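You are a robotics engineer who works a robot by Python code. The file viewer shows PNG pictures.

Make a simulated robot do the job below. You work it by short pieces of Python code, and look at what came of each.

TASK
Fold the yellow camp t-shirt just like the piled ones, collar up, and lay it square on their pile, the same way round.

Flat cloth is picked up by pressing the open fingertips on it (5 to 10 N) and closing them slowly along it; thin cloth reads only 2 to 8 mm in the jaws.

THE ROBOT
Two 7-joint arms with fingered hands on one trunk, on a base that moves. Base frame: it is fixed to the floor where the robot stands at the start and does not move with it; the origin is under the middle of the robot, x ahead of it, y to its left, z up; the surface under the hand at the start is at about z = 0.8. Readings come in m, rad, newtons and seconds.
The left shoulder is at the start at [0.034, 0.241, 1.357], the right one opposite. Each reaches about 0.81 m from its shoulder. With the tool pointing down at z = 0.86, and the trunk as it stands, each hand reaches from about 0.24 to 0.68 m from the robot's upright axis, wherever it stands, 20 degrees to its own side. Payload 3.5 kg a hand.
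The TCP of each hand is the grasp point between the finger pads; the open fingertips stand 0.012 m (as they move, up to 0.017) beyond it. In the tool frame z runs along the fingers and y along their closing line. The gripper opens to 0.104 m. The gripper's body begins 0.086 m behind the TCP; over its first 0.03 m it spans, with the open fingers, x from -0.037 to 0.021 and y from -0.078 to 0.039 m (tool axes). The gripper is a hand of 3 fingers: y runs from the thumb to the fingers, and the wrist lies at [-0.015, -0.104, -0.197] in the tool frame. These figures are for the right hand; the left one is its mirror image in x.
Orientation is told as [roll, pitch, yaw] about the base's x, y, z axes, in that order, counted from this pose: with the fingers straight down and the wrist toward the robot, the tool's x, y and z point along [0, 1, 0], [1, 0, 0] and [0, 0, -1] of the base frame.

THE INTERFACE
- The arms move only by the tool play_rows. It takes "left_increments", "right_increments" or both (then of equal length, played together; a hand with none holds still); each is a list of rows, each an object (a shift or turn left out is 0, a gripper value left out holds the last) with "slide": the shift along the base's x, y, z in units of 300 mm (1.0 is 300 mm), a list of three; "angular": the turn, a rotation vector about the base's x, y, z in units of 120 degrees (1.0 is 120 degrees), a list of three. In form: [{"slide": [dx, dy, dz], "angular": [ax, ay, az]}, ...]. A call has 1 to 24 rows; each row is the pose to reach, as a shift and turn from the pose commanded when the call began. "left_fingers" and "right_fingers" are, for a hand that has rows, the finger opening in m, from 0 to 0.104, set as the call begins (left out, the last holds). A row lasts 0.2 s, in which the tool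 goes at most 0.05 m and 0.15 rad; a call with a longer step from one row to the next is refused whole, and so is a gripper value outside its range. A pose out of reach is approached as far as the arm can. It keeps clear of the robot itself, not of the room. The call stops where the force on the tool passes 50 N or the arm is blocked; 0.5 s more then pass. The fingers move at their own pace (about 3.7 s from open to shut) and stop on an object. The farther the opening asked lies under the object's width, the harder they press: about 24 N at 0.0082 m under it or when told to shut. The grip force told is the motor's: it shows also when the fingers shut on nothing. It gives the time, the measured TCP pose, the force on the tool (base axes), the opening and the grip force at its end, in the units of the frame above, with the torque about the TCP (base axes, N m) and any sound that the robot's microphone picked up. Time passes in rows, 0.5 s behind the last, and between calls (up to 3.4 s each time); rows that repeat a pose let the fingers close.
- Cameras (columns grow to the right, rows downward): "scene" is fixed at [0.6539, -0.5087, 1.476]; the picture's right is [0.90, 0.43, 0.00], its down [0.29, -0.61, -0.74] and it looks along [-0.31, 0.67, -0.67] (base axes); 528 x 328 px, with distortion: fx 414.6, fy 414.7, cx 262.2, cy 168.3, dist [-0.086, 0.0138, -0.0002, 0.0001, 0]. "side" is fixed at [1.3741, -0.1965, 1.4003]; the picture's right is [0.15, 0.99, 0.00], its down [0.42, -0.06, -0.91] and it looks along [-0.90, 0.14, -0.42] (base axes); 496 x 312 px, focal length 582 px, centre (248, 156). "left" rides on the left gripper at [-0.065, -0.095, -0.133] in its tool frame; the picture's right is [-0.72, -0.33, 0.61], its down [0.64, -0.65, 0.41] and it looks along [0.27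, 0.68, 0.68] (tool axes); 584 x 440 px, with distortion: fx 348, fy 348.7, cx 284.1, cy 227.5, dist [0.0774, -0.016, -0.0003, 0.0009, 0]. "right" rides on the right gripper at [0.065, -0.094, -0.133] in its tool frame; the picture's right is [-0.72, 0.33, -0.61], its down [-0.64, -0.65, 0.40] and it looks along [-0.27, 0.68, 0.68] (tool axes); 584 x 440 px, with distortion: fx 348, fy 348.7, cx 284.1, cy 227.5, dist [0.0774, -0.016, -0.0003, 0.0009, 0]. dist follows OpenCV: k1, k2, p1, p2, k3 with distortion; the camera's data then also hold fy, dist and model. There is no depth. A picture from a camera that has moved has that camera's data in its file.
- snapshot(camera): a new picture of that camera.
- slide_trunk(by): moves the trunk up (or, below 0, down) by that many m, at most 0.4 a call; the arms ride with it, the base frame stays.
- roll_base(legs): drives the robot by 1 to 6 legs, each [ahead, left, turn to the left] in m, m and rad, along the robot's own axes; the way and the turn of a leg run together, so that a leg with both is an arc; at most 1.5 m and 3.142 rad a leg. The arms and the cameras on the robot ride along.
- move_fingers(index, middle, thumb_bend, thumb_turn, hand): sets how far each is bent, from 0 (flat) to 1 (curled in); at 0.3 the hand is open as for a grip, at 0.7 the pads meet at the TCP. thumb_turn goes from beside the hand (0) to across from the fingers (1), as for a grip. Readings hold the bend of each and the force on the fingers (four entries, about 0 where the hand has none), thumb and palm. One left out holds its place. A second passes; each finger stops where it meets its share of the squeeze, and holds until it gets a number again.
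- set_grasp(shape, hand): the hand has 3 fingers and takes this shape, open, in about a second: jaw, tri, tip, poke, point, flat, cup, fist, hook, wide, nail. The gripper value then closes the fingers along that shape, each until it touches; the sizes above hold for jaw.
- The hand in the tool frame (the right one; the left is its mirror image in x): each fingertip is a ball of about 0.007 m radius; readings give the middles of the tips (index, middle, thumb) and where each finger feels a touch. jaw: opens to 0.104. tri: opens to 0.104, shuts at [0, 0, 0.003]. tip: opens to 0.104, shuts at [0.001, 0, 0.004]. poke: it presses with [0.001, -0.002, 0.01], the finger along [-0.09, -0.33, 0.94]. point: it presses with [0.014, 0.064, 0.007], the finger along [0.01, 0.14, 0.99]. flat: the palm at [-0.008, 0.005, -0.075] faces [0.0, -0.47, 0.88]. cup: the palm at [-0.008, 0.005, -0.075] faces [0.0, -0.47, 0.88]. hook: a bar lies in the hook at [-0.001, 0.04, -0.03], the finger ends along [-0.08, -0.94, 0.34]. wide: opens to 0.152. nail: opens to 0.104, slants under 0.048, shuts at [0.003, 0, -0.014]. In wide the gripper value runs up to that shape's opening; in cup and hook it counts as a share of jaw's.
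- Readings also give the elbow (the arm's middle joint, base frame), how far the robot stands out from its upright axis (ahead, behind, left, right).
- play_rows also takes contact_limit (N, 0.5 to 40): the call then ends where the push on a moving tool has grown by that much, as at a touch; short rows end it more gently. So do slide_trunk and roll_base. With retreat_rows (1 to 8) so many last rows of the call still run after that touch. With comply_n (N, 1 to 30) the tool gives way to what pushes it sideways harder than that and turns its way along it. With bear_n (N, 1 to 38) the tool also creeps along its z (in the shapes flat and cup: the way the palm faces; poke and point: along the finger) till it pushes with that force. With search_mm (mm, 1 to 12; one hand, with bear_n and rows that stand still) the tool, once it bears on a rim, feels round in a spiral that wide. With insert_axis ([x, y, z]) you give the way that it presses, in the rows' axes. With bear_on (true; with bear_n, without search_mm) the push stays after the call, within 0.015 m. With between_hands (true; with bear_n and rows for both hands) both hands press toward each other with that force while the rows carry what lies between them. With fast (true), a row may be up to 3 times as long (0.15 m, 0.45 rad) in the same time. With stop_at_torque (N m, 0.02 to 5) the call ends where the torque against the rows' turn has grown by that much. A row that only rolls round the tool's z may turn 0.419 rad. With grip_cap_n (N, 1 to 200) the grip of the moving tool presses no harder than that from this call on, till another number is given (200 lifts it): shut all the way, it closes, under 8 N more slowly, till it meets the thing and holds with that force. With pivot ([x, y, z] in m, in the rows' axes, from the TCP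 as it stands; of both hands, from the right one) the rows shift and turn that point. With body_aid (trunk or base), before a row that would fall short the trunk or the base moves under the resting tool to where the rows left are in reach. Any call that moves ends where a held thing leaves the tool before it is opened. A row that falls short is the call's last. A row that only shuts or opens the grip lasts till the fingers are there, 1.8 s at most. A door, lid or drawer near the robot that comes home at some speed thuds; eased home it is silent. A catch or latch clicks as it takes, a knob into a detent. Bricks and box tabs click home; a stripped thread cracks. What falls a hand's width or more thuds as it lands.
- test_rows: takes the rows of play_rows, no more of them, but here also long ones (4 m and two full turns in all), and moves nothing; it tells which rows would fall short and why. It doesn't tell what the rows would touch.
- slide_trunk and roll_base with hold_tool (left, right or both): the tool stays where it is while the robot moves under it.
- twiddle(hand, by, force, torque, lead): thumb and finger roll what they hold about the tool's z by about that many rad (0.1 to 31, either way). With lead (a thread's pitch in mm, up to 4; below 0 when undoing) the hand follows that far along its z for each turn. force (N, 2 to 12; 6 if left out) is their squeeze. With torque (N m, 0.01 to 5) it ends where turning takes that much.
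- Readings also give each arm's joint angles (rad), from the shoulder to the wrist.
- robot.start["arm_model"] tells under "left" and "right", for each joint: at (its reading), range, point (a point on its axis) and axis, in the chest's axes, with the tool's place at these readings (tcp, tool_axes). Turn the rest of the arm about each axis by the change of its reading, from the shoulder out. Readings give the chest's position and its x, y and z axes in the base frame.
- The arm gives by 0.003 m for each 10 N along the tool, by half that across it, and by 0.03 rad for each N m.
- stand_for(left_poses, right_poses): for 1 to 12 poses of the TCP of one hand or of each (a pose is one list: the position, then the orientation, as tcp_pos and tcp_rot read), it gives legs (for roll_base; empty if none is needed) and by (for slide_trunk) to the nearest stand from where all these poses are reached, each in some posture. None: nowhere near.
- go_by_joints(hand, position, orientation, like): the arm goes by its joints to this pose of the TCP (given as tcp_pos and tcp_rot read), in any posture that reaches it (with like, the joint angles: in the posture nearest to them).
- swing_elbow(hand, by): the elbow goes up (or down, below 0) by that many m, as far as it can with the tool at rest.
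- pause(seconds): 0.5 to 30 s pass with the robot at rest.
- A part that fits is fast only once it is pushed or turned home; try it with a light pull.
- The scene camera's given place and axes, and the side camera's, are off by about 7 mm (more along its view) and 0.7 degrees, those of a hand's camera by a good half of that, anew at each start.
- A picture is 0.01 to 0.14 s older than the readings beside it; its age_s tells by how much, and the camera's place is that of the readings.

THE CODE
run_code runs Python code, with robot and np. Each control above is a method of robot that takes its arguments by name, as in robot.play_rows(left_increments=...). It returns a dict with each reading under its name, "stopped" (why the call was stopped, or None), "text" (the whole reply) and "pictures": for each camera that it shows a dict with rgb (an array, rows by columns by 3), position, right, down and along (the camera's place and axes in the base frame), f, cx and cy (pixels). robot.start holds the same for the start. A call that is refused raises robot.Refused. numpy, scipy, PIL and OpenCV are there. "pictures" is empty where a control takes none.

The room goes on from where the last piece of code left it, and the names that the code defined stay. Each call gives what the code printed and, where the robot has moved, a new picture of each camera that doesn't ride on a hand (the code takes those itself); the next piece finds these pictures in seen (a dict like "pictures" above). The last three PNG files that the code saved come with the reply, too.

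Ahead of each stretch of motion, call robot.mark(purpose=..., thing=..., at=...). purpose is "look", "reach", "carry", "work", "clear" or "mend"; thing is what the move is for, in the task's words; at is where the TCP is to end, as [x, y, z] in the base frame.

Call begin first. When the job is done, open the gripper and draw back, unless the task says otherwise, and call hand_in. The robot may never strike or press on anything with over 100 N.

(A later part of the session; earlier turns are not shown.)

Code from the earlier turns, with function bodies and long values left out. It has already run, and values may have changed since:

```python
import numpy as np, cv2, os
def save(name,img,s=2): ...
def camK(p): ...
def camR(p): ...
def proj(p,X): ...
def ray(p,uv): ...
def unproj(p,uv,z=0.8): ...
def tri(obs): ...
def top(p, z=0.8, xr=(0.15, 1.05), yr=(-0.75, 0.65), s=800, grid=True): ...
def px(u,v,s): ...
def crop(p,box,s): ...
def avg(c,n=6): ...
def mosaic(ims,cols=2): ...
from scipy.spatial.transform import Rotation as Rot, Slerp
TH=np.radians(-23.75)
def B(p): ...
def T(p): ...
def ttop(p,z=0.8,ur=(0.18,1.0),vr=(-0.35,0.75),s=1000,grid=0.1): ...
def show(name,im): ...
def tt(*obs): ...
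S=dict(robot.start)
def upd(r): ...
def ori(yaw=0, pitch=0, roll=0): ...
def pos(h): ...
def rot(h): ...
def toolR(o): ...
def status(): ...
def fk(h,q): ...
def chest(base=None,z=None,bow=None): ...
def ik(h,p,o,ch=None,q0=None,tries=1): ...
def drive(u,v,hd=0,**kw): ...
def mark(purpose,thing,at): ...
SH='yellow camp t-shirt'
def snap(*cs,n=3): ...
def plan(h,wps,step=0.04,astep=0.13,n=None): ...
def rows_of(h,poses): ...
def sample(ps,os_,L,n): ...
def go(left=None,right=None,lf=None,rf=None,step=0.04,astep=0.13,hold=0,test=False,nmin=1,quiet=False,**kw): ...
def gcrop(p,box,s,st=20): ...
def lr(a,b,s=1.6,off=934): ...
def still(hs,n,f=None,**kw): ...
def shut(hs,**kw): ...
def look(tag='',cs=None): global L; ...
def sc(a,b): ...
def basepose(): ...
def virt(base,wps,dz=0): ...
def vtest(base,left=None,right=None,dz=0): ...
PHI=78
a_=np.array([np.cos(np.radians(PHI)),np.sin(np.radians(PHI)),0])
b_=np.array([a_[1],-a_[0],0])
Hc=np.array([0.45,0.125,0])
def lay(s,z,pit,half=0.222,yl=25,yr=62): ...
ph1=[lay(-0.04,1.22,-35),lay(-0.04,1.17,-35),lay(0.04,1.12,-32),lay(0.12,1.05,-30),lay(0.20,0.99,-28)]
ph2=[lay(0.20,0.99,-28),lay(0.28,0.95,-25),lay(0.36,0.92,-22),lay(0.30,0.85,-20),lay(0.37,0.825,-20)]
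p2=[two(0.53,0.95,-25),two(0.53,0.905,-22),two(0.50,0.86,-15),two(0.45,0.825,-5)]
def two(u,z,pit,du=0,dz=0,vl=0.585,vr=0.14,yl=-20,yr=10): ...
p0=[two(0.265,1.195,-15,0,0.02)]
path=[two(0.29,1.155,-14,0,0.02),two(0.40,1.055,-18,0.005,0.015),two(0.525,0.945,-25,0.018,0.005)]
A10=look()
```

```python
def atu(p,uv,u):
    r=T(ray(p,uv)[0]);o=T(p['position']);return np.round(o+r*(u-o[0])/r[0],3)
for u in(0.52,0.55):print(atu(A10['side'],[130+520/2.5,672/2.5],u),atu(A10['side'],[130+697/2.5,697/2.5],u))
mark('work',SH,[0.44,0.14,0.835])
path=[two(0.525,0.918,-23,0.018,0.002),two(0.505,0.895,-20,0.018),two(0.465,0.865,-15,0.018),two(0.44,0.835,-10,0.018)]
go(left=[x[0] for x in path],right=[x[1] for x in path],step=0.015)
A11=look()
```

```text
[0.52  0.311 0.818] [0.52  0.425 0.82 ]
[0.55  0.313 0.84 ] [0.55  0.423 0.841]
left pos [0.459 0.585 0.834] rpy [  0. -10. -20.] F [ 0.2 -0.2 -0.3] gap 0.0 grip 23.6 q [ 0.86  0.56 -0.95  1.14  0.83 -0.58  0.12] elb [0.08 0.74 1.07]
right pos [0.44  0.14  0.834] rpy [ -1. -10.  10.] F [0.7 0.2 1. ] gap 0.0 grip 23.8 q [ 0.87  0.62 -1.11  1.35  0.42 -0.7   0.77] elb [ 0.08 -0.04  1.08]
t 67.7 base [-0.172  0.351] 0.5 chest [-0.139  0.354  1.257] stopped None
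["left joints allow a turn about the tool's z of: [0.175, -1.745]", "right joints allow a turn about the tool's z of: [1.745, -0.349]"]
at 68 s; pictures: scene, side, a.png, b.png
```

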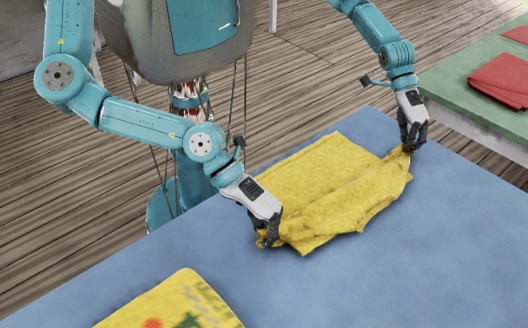

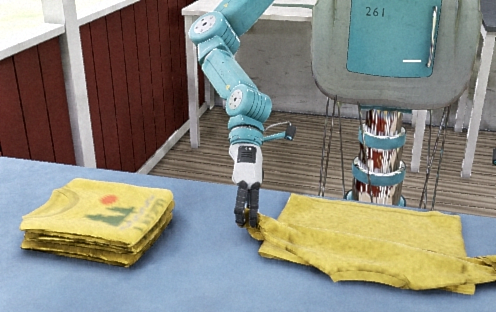

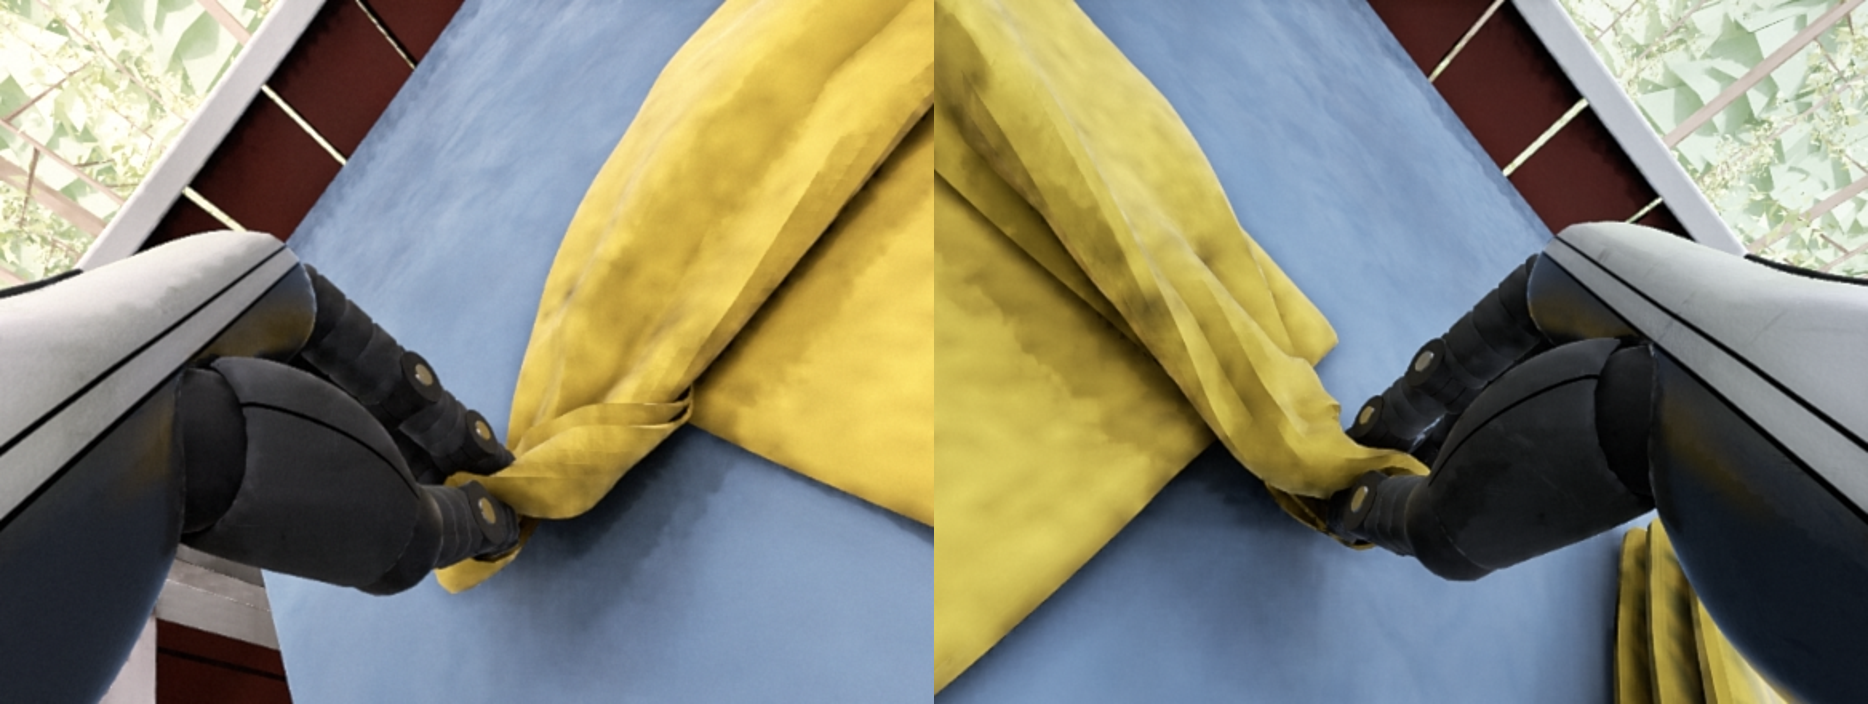

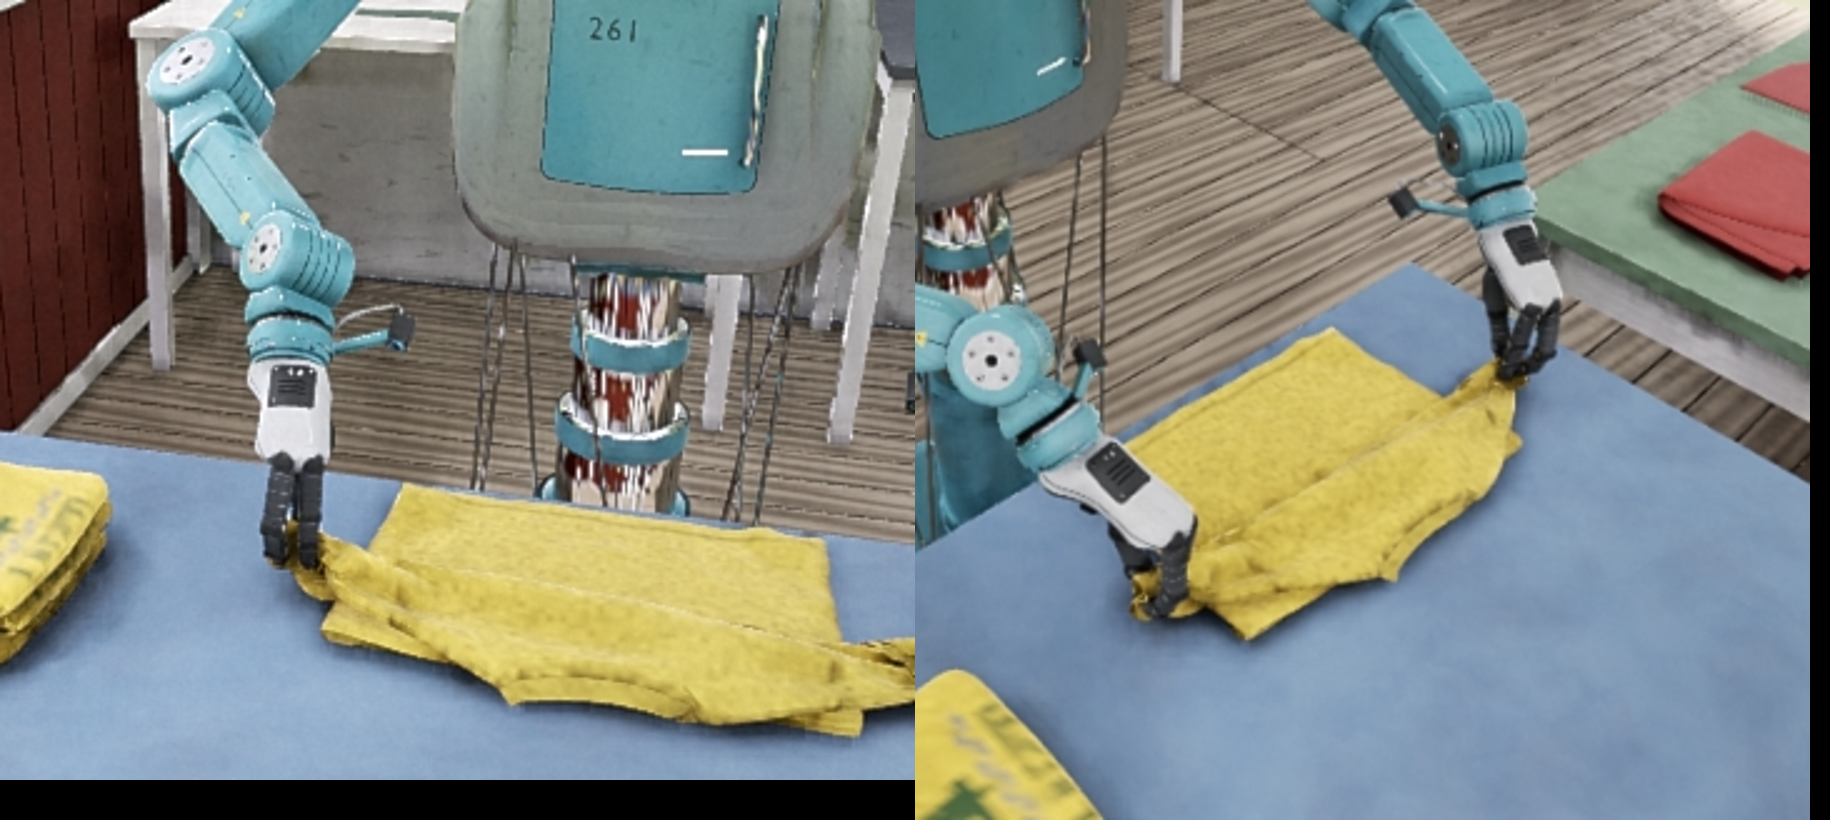

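```python
mark('work',SH,[0.51,0.135,0.824])
path=[two(0.455,0.824,-10,0.018,vl=0.588,vr=0.137),two(0.505,0.824,-16,0.018,vl=0.588,vr=0.137)]
go(left=[x[0] for x in path],right=[x[1] for x in path],step=0.015)
A12=look()
show('a.png',mosaic([ttop(A12[c],0.81,(0.22,0.8),(0.05,0.7),1300,0.05) for c in ['scene','side']]))
```

```text
left pos [0.523 0.587 0.825] rpy [ -0. -16. -20.] F [-0.2 -0.8 -0.4] gap 0.0 grip 24.8 q [ 1.01  0.3  -0.88  0.53  1.39 -0.39 -0.62] elb [0.12 0.66 1.09]
right pos [0.505 0.138 0.825] rpy [  1. -16.  10.] F [0.6 0.7 0.8] gap 0.0 grip 23.7 q [ 0.96  0.45 -1.13  0.92  0.51 -0.4   0.62] elb [0.11 0.01 1.08]
t 69.6 base [-0.172  0.351] 0.5 chest [-0.139  0.354  1.257] stopped None
["left joints allow a turn about the tool's z of: [0.0, 0.0]", "right joints allow a turn about the tool's z of: [1.222, 0.0]"]
at 70 s; pictures: scene, side, b.png, a.png
```

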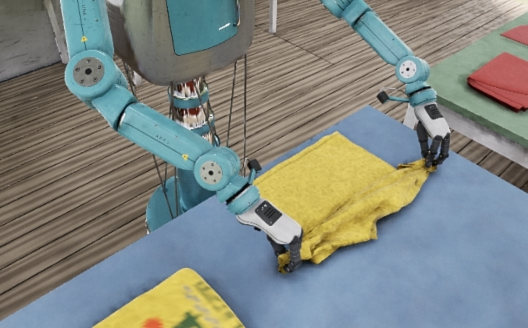

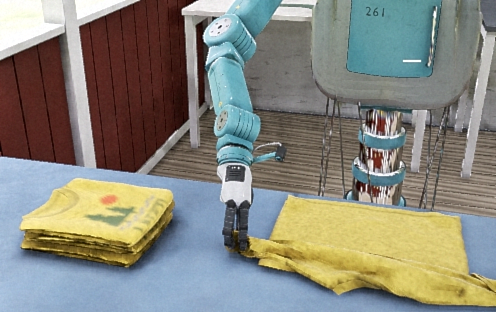

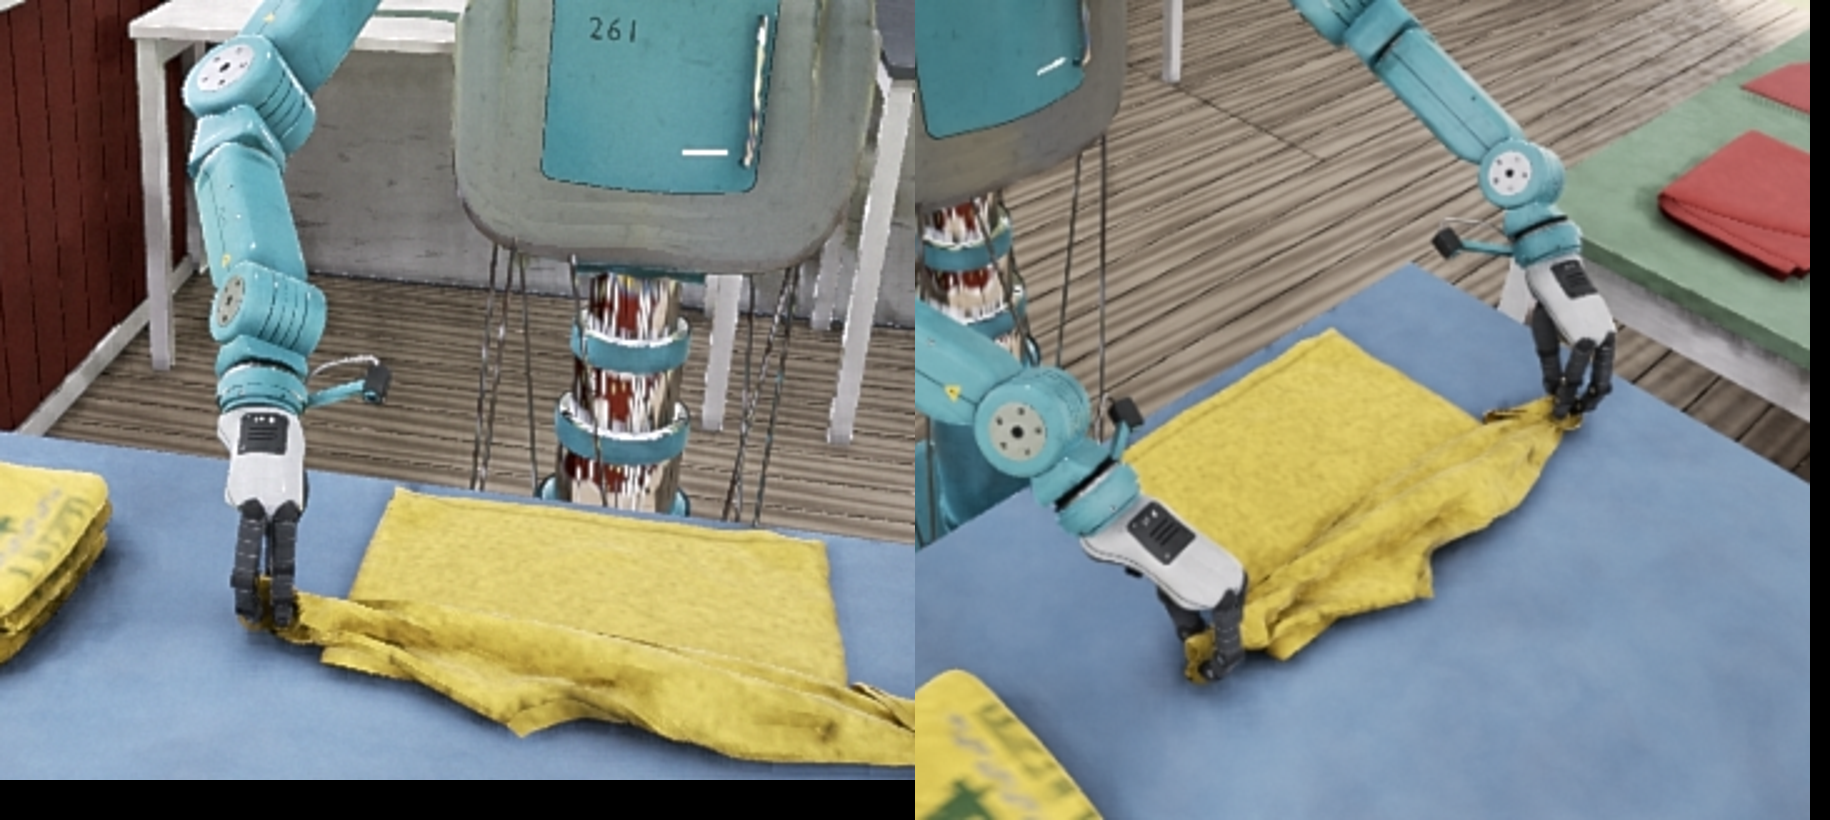

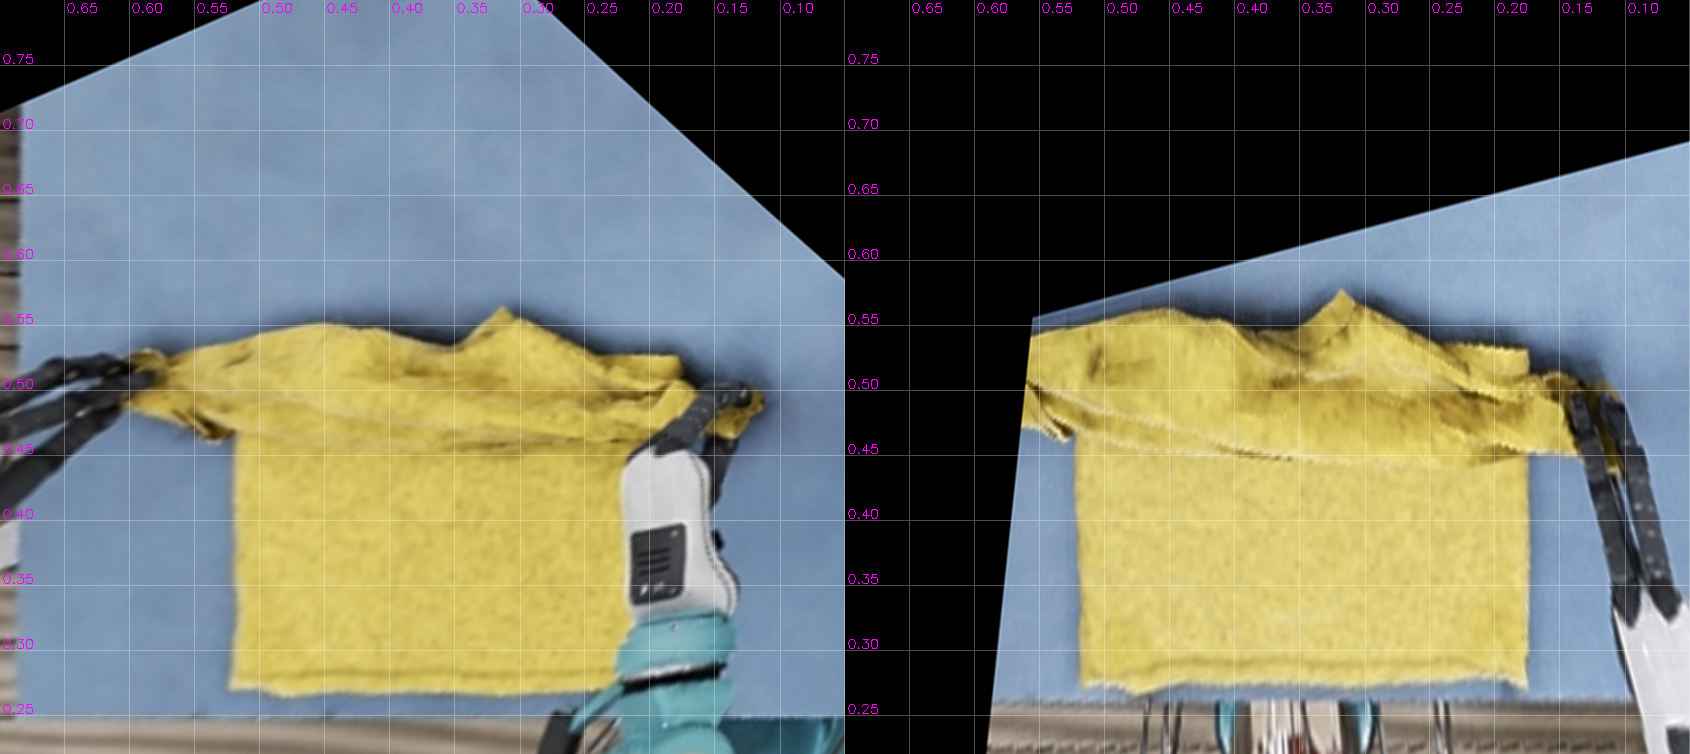

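```python
mark('mend',SH,[0.765,0.14,0.95])
path=[two(0.50,0.88,-20,0.018),two(0.525,0.95,-25,0.018,0.005)]
go(left=[x[0] for x in path],right=[x[1] for x in path],step=0.025,quiet=True)
r=drive(0.068,0.353,0);status()
A13=look()
```

```text
left pos [0.787 0.581 0.954] rpy [  0. -25. -21.] F [ 0.1 -0.3 -1. ] gap 0.0 grip 23.8 q [ 1.05  0.53 -0.93  1.04  1.   -0.46 -0.03] elb [0.36 0.73 1.11]
right pos [0.766 0.136 0.949] rpy [ -0. -25.   9.] F [ 1.3 -0.3  0.8] gap 0.0 grip 24.3 q [ 1.    0.58 -1.02  1.28  0.37 -0.59  0.74] elb [ 0.34 -0.03  1.1 ]
t 73.4 base [0.07  0.355] -0.1 chest [0.104 0.356 1.258] stopped None
at 74 s; pictures: scene, side, a.png, b.png
```

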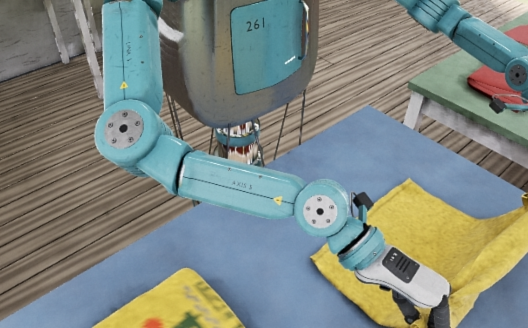

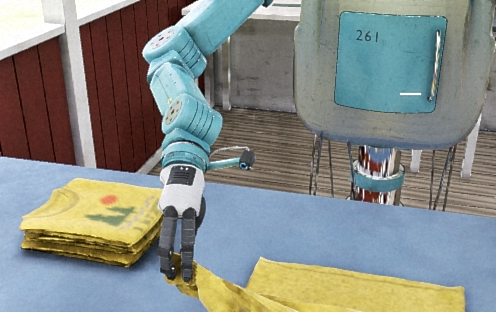

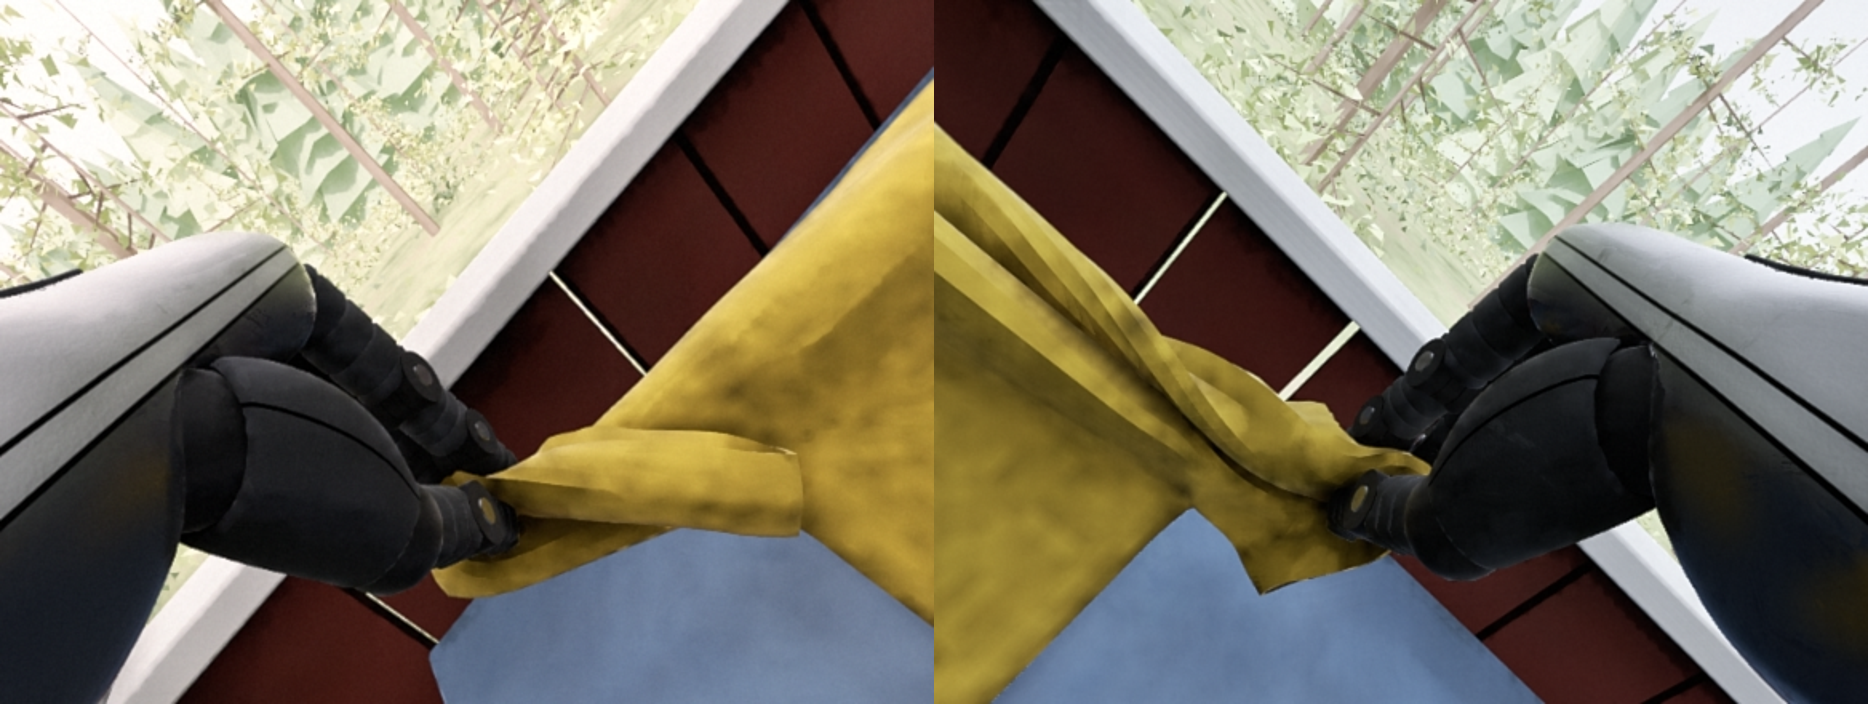

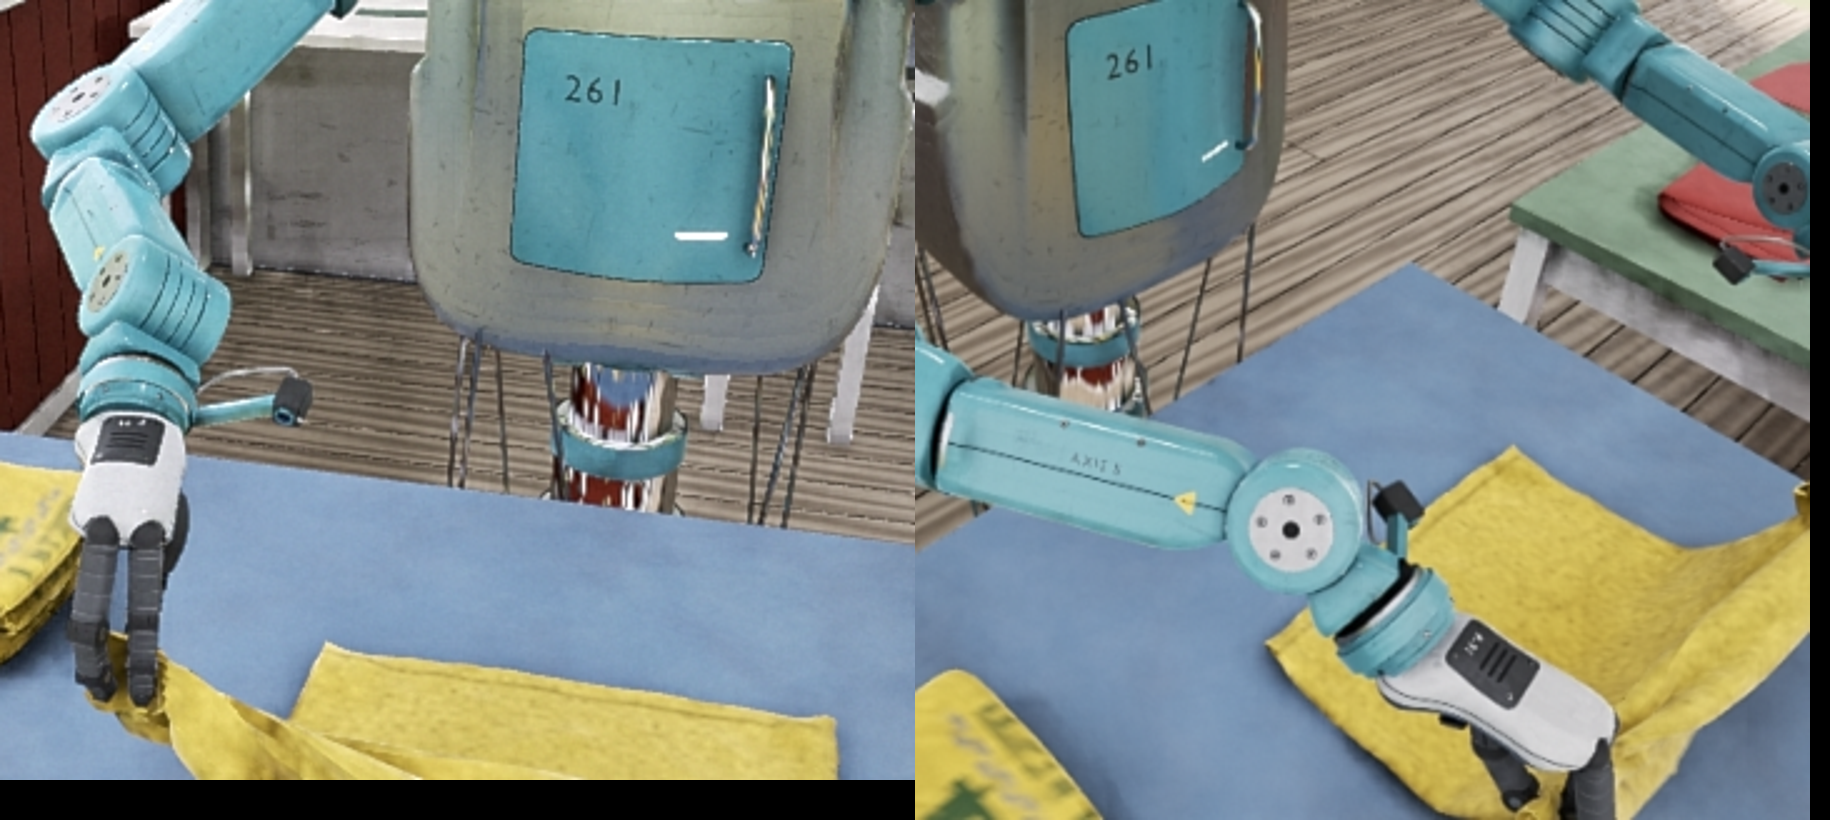

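```python
mark('work',SH,[0.635,0.138,0.828])
k=dict(vl=0.58,vr=0.138)
path=[two(0.758,0.925,-23,0.018,0.004,**k),two(0.705,0.90,-19,0.018,0.002,**k),two(0.665,0.868,-13,0.018,**k),two(0.635,0.828,-5,0.018,**k)]
go(left=[x[0] for x in path],right=[x[1] for x in path],step=0.018)
A14=look()
show('b.png',mosaic([ttop(A14[c],0.81,(0.4,0.85),(0.05,0.7),1400,0.05) for c in ['scene']],1))
```

```text
left pos [0.653 0.58  0.828] rpy [  0.  -5. -20.] F [ 0.7 -0.3  0. ] gap 0.0 grip 24.4 q [ 0.77  0.64 -0.93  1.36  0.71 -0.74  0.28] elb [0.3  0.76 1.07]
right pos [0.634 0.138 0.828] rpy [ 0. -5. 10.] F [ 0.6 -0.1  0.9] gap 0.0 grip 23.8 q [ 0.8   0.69 -1.09  1.51  0.46 -0.82  0.77] elb [ 0.3  -0.06  1.08]
t 76.4 base [0.071 0.355] -0.1 chest [0.103 0.356 1.258] stopped None
["left joints allow a turn about the tool's z of: [1.047, -2.094]", "right joints allow a turn about the tool's z of: [2.094, -0.524]"]
at 77 s; pictures: scene, side, a.png, b.png
```

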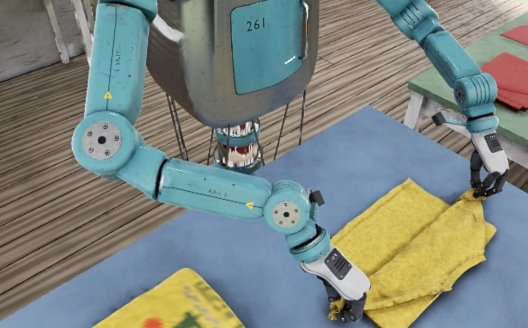

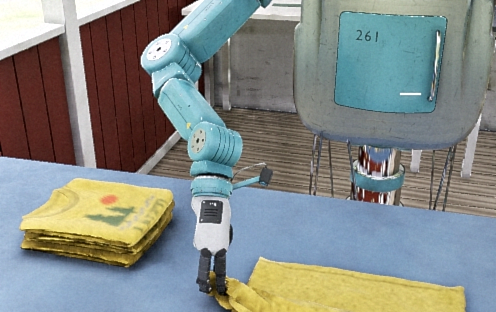

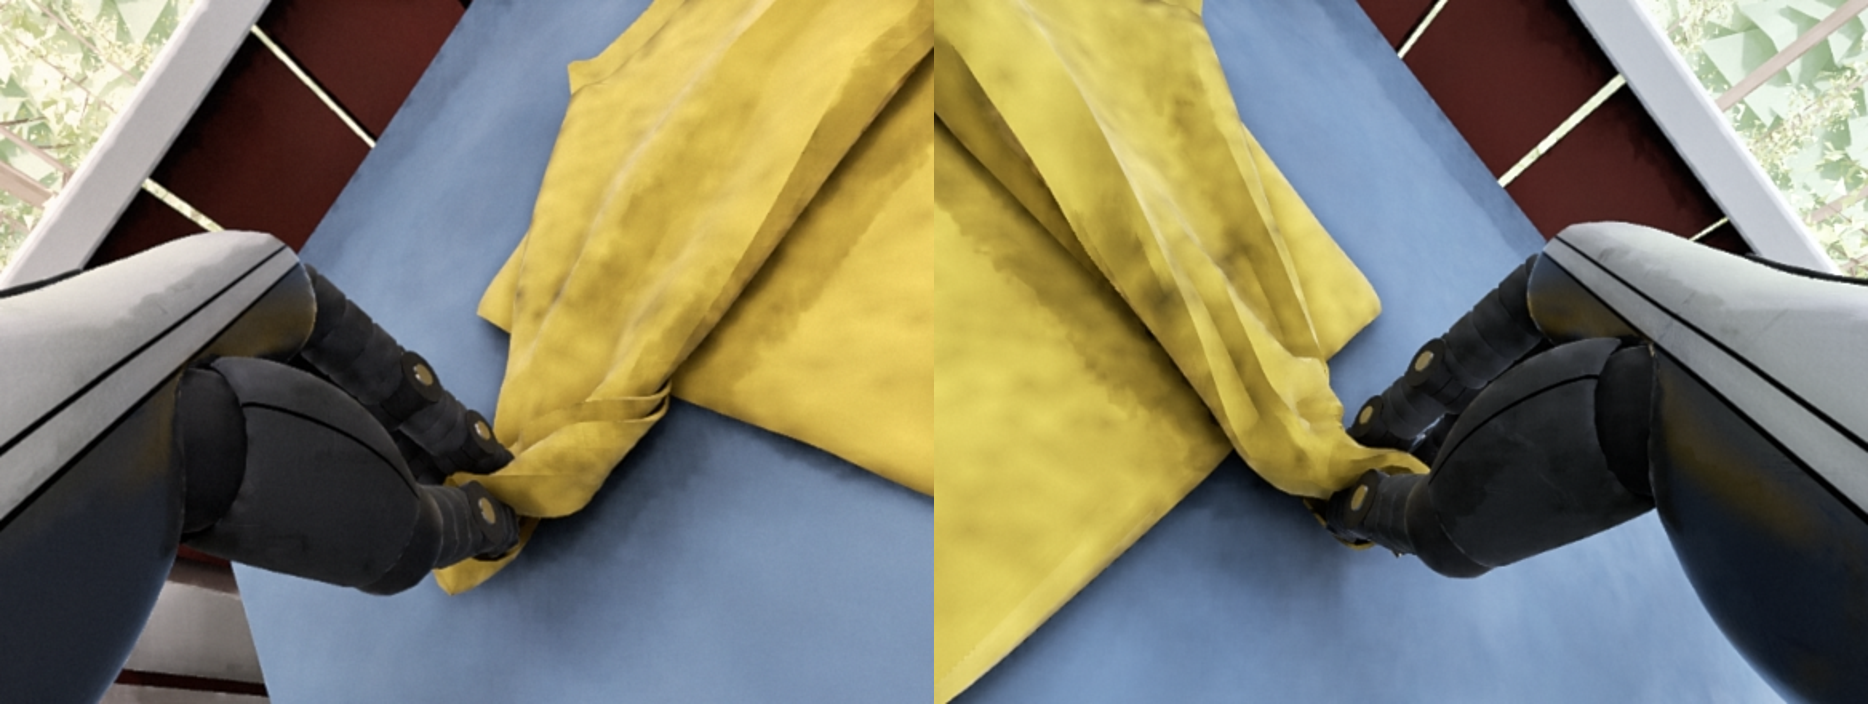

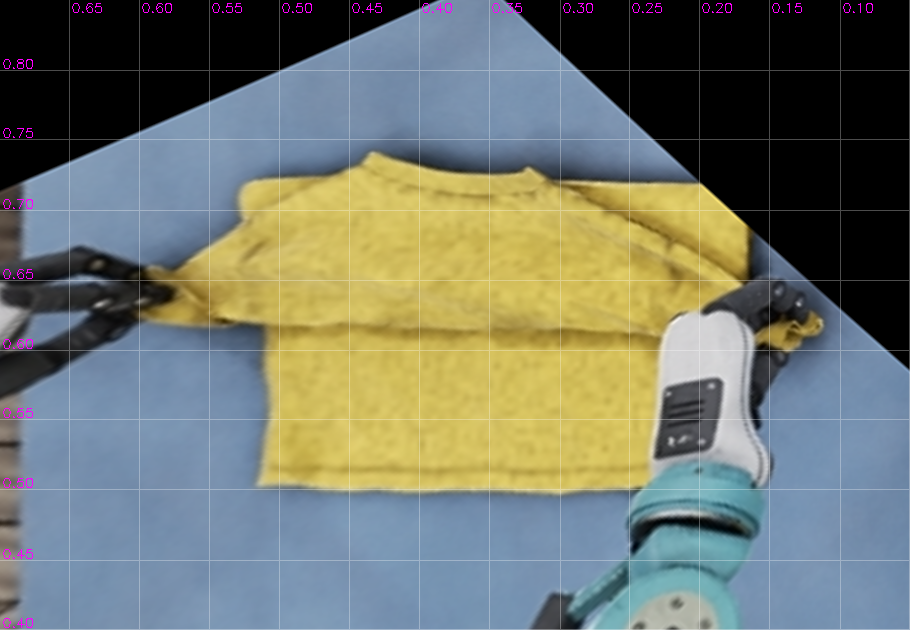

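```python
mark('work',SH,[0.685,0.138,0.823])
path=[two(0.65,0.823,-6,0.012,**k),two(0.685,0.823,-8,0.012,**k)]
go(left=[x[0] for x in path],right=[x[1] for x in path],step=0.012)
A15=look()
show('b.png',mosaic([ttop(A15[c],0.81,(0.45,0.85),(0.1,0.65),1400,0.05) for c in ['scene','left','right']],2))
```

```text
left pos [0.697 0.58  0.824] rpy [  0.  -8. -20.] F [-0.3 -0.1 -0.2] gap 0.0 grip 23.7 q [ 0.85  0.53 -0.94  1.12  0.81 -0.61  0.13] elb [0.32 0.73 1.07]
right pos [0.686 0.138 0.824] rpy [-0. -8. 10.] F [-0.1 -0.   1.2] gap 0.0 grip 24.2 q [ 0.88  0.57 -1.1   1.25  0.51 -0.67  0.66] elb [ 0.32 -0.03  1.08]
t 78.3 base [0.071 0.355] -0.1 chest [0.103 0.356 1.258] stopped None
["left joints allow a turn about the tool's z of: [0.175, -1.745]", "right joints allow a turn about the tool's z of: [1.745, -0.349]"]
at 79 s; pictures: scene, side, a.png, b.png
```

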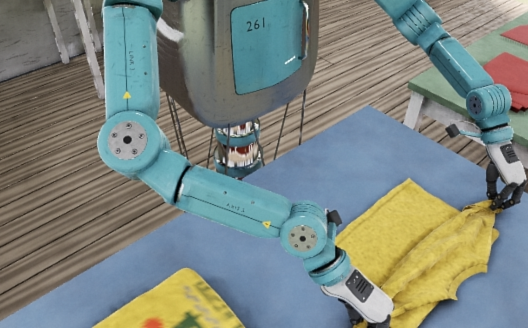

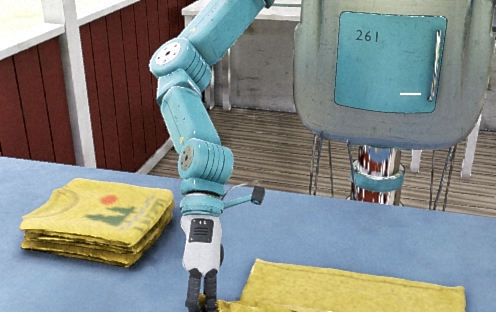

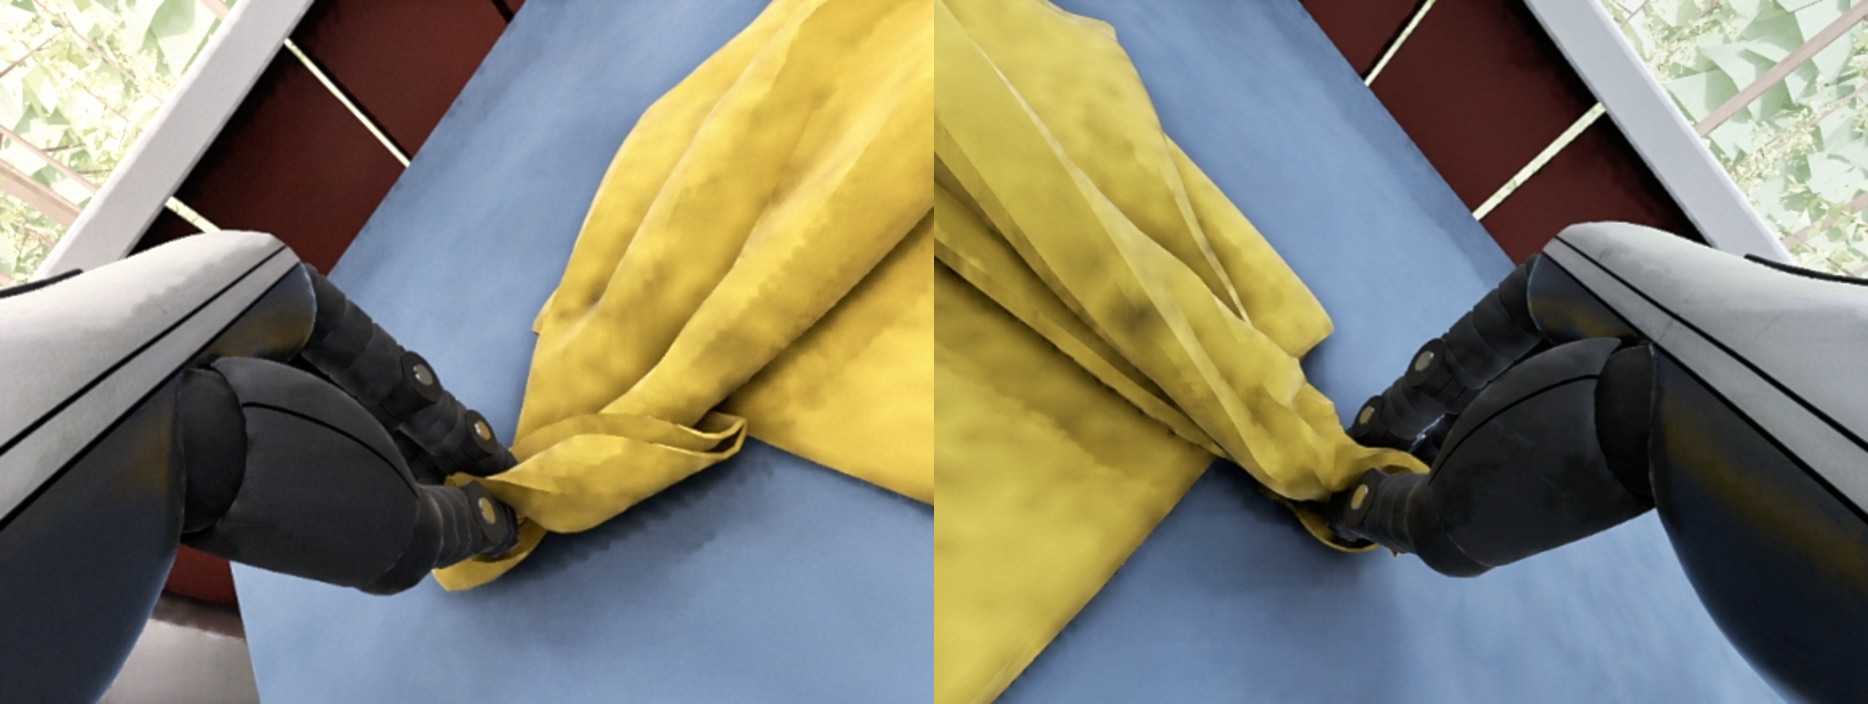

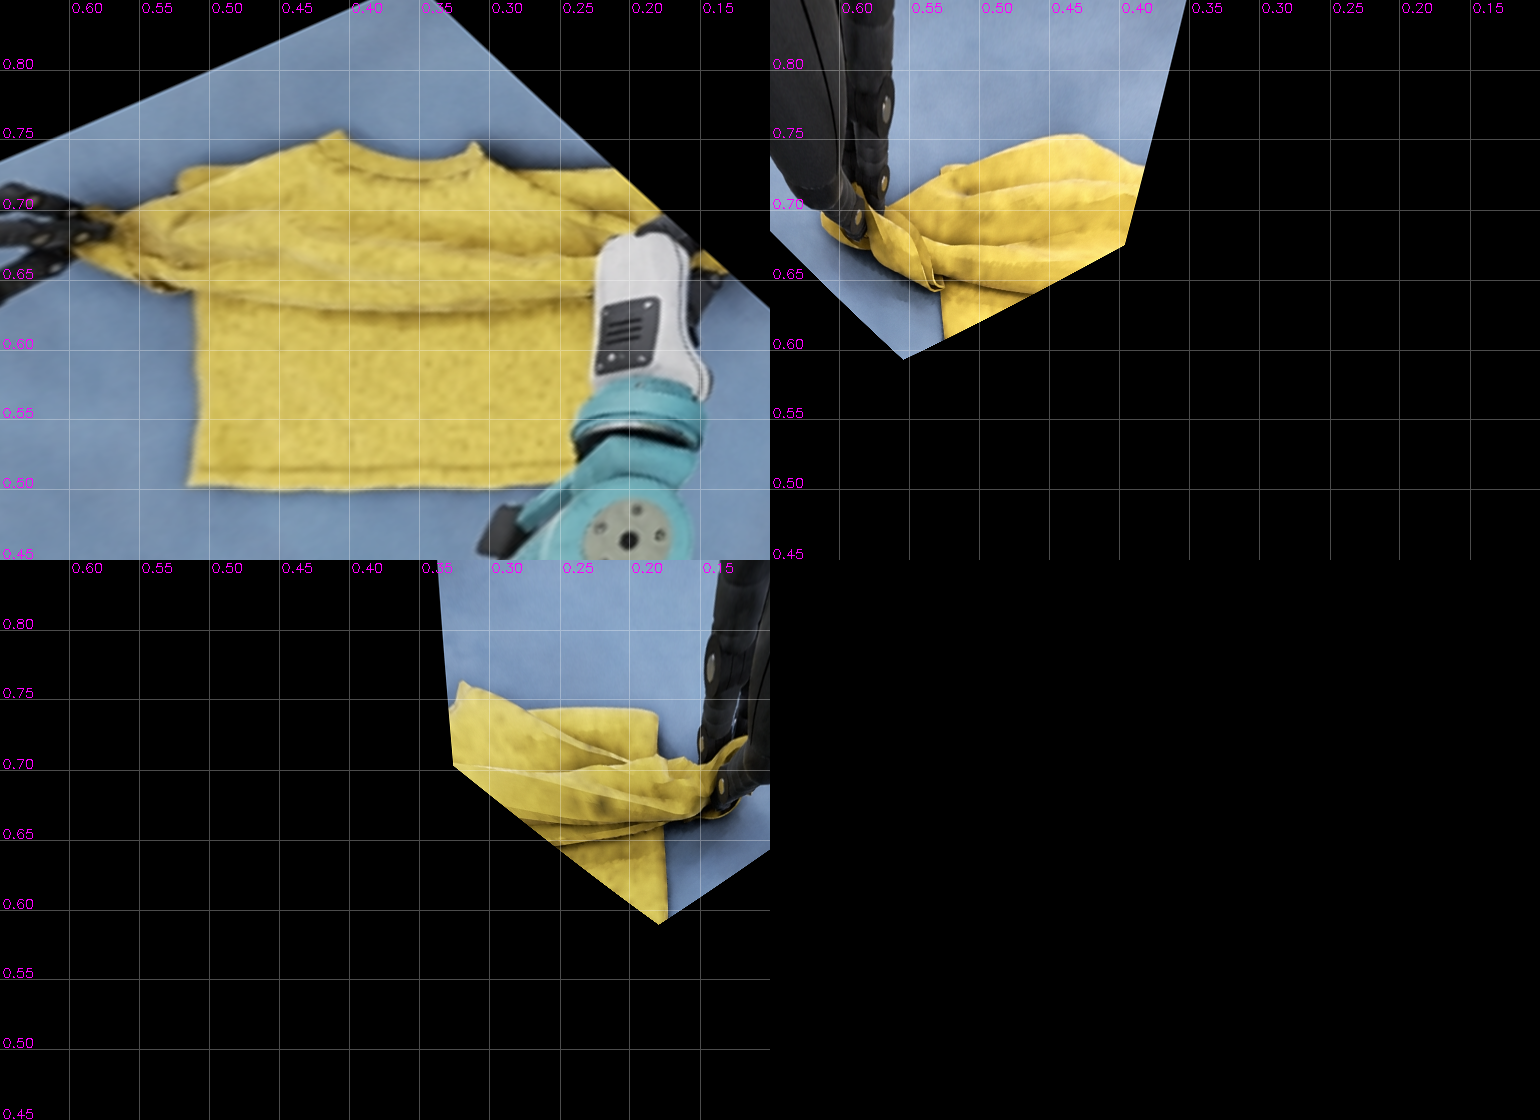

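```python
mark('clear',SH,[0.68,0.13,0.89])
still(['left','right'],7,0.045)
print(S['left_finger_gap'],S['right_finger_gap'])
mark('reach',SH,[0.522,0.187,0.813])
wl=[([0.695,0.585,0.875],ori(-22,-6)),([0.62,0.57,0.91],ori(-50,0)),([0.525,0.51,0.885],ori(-90,0))]
wr=[([0.684,0.133,0.875],ori(8,-6)),([0.61,0.13,0.91],ori(-30,0)),([0.525,0.18,0.885],ori(-85,0))]
r=go(left=wl,right=wr,test=True)
if 'every row is in reach' in r['text']:
    go(left=wl,right=wr,lf=0.045,rf=0.045)
    A16=look()
    show('b.png',mosaic([ttop(A16[c],0.805,(0.45,0.85),(0.1,0.65),1400,0.05) for c in ['scene','side','left','right']],2))
```

```text
0.0454 0.0452
every row is in reach
left fingertips at the last pose, as now bent (base frame): [[0.668, 0.231, 0.881], [0.684, 0.224, 0.881], [0.698, 0.284, 0.882]]
right fingertips at the last pose, as now bent (base frame): [[0.549, -0.077, 0.881], [0.533, -0.071, 0.881], [0.563, -0.017, 0.882]]
left pos [0.525 0.51  0.884] rpy [ -0.   0. -90.] F [-0.   0.8 -0.2] gap 0.0454 grip 0.1 q [ 0.91  0.71 -1.04  1.56  1.56 -1.16 -0.98] elb [0.31 0.78 1.1 ]
right pos [0.525 0.18  0.885] rpy [  0.  -0. -85.] F [ 0.3 -0.7  0.8] gap 0.0452 grip 0.0 q [ 1.24  0.37 -1.58  1.58  0.9  -2.01  2.69] elb [0.39 0.03 1.14]
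t 84.3 base [0.071 0.355] -0.1 chest [0.103 0.355 1.258] stopped None
["left joints allow a turn about the tool's z of: [2.269, -2.793]", "right joints allow a turn about the tool's z of: [0.349, -2.443]"]
at 84 s; pictures: scene, side, a.png, b.png
```

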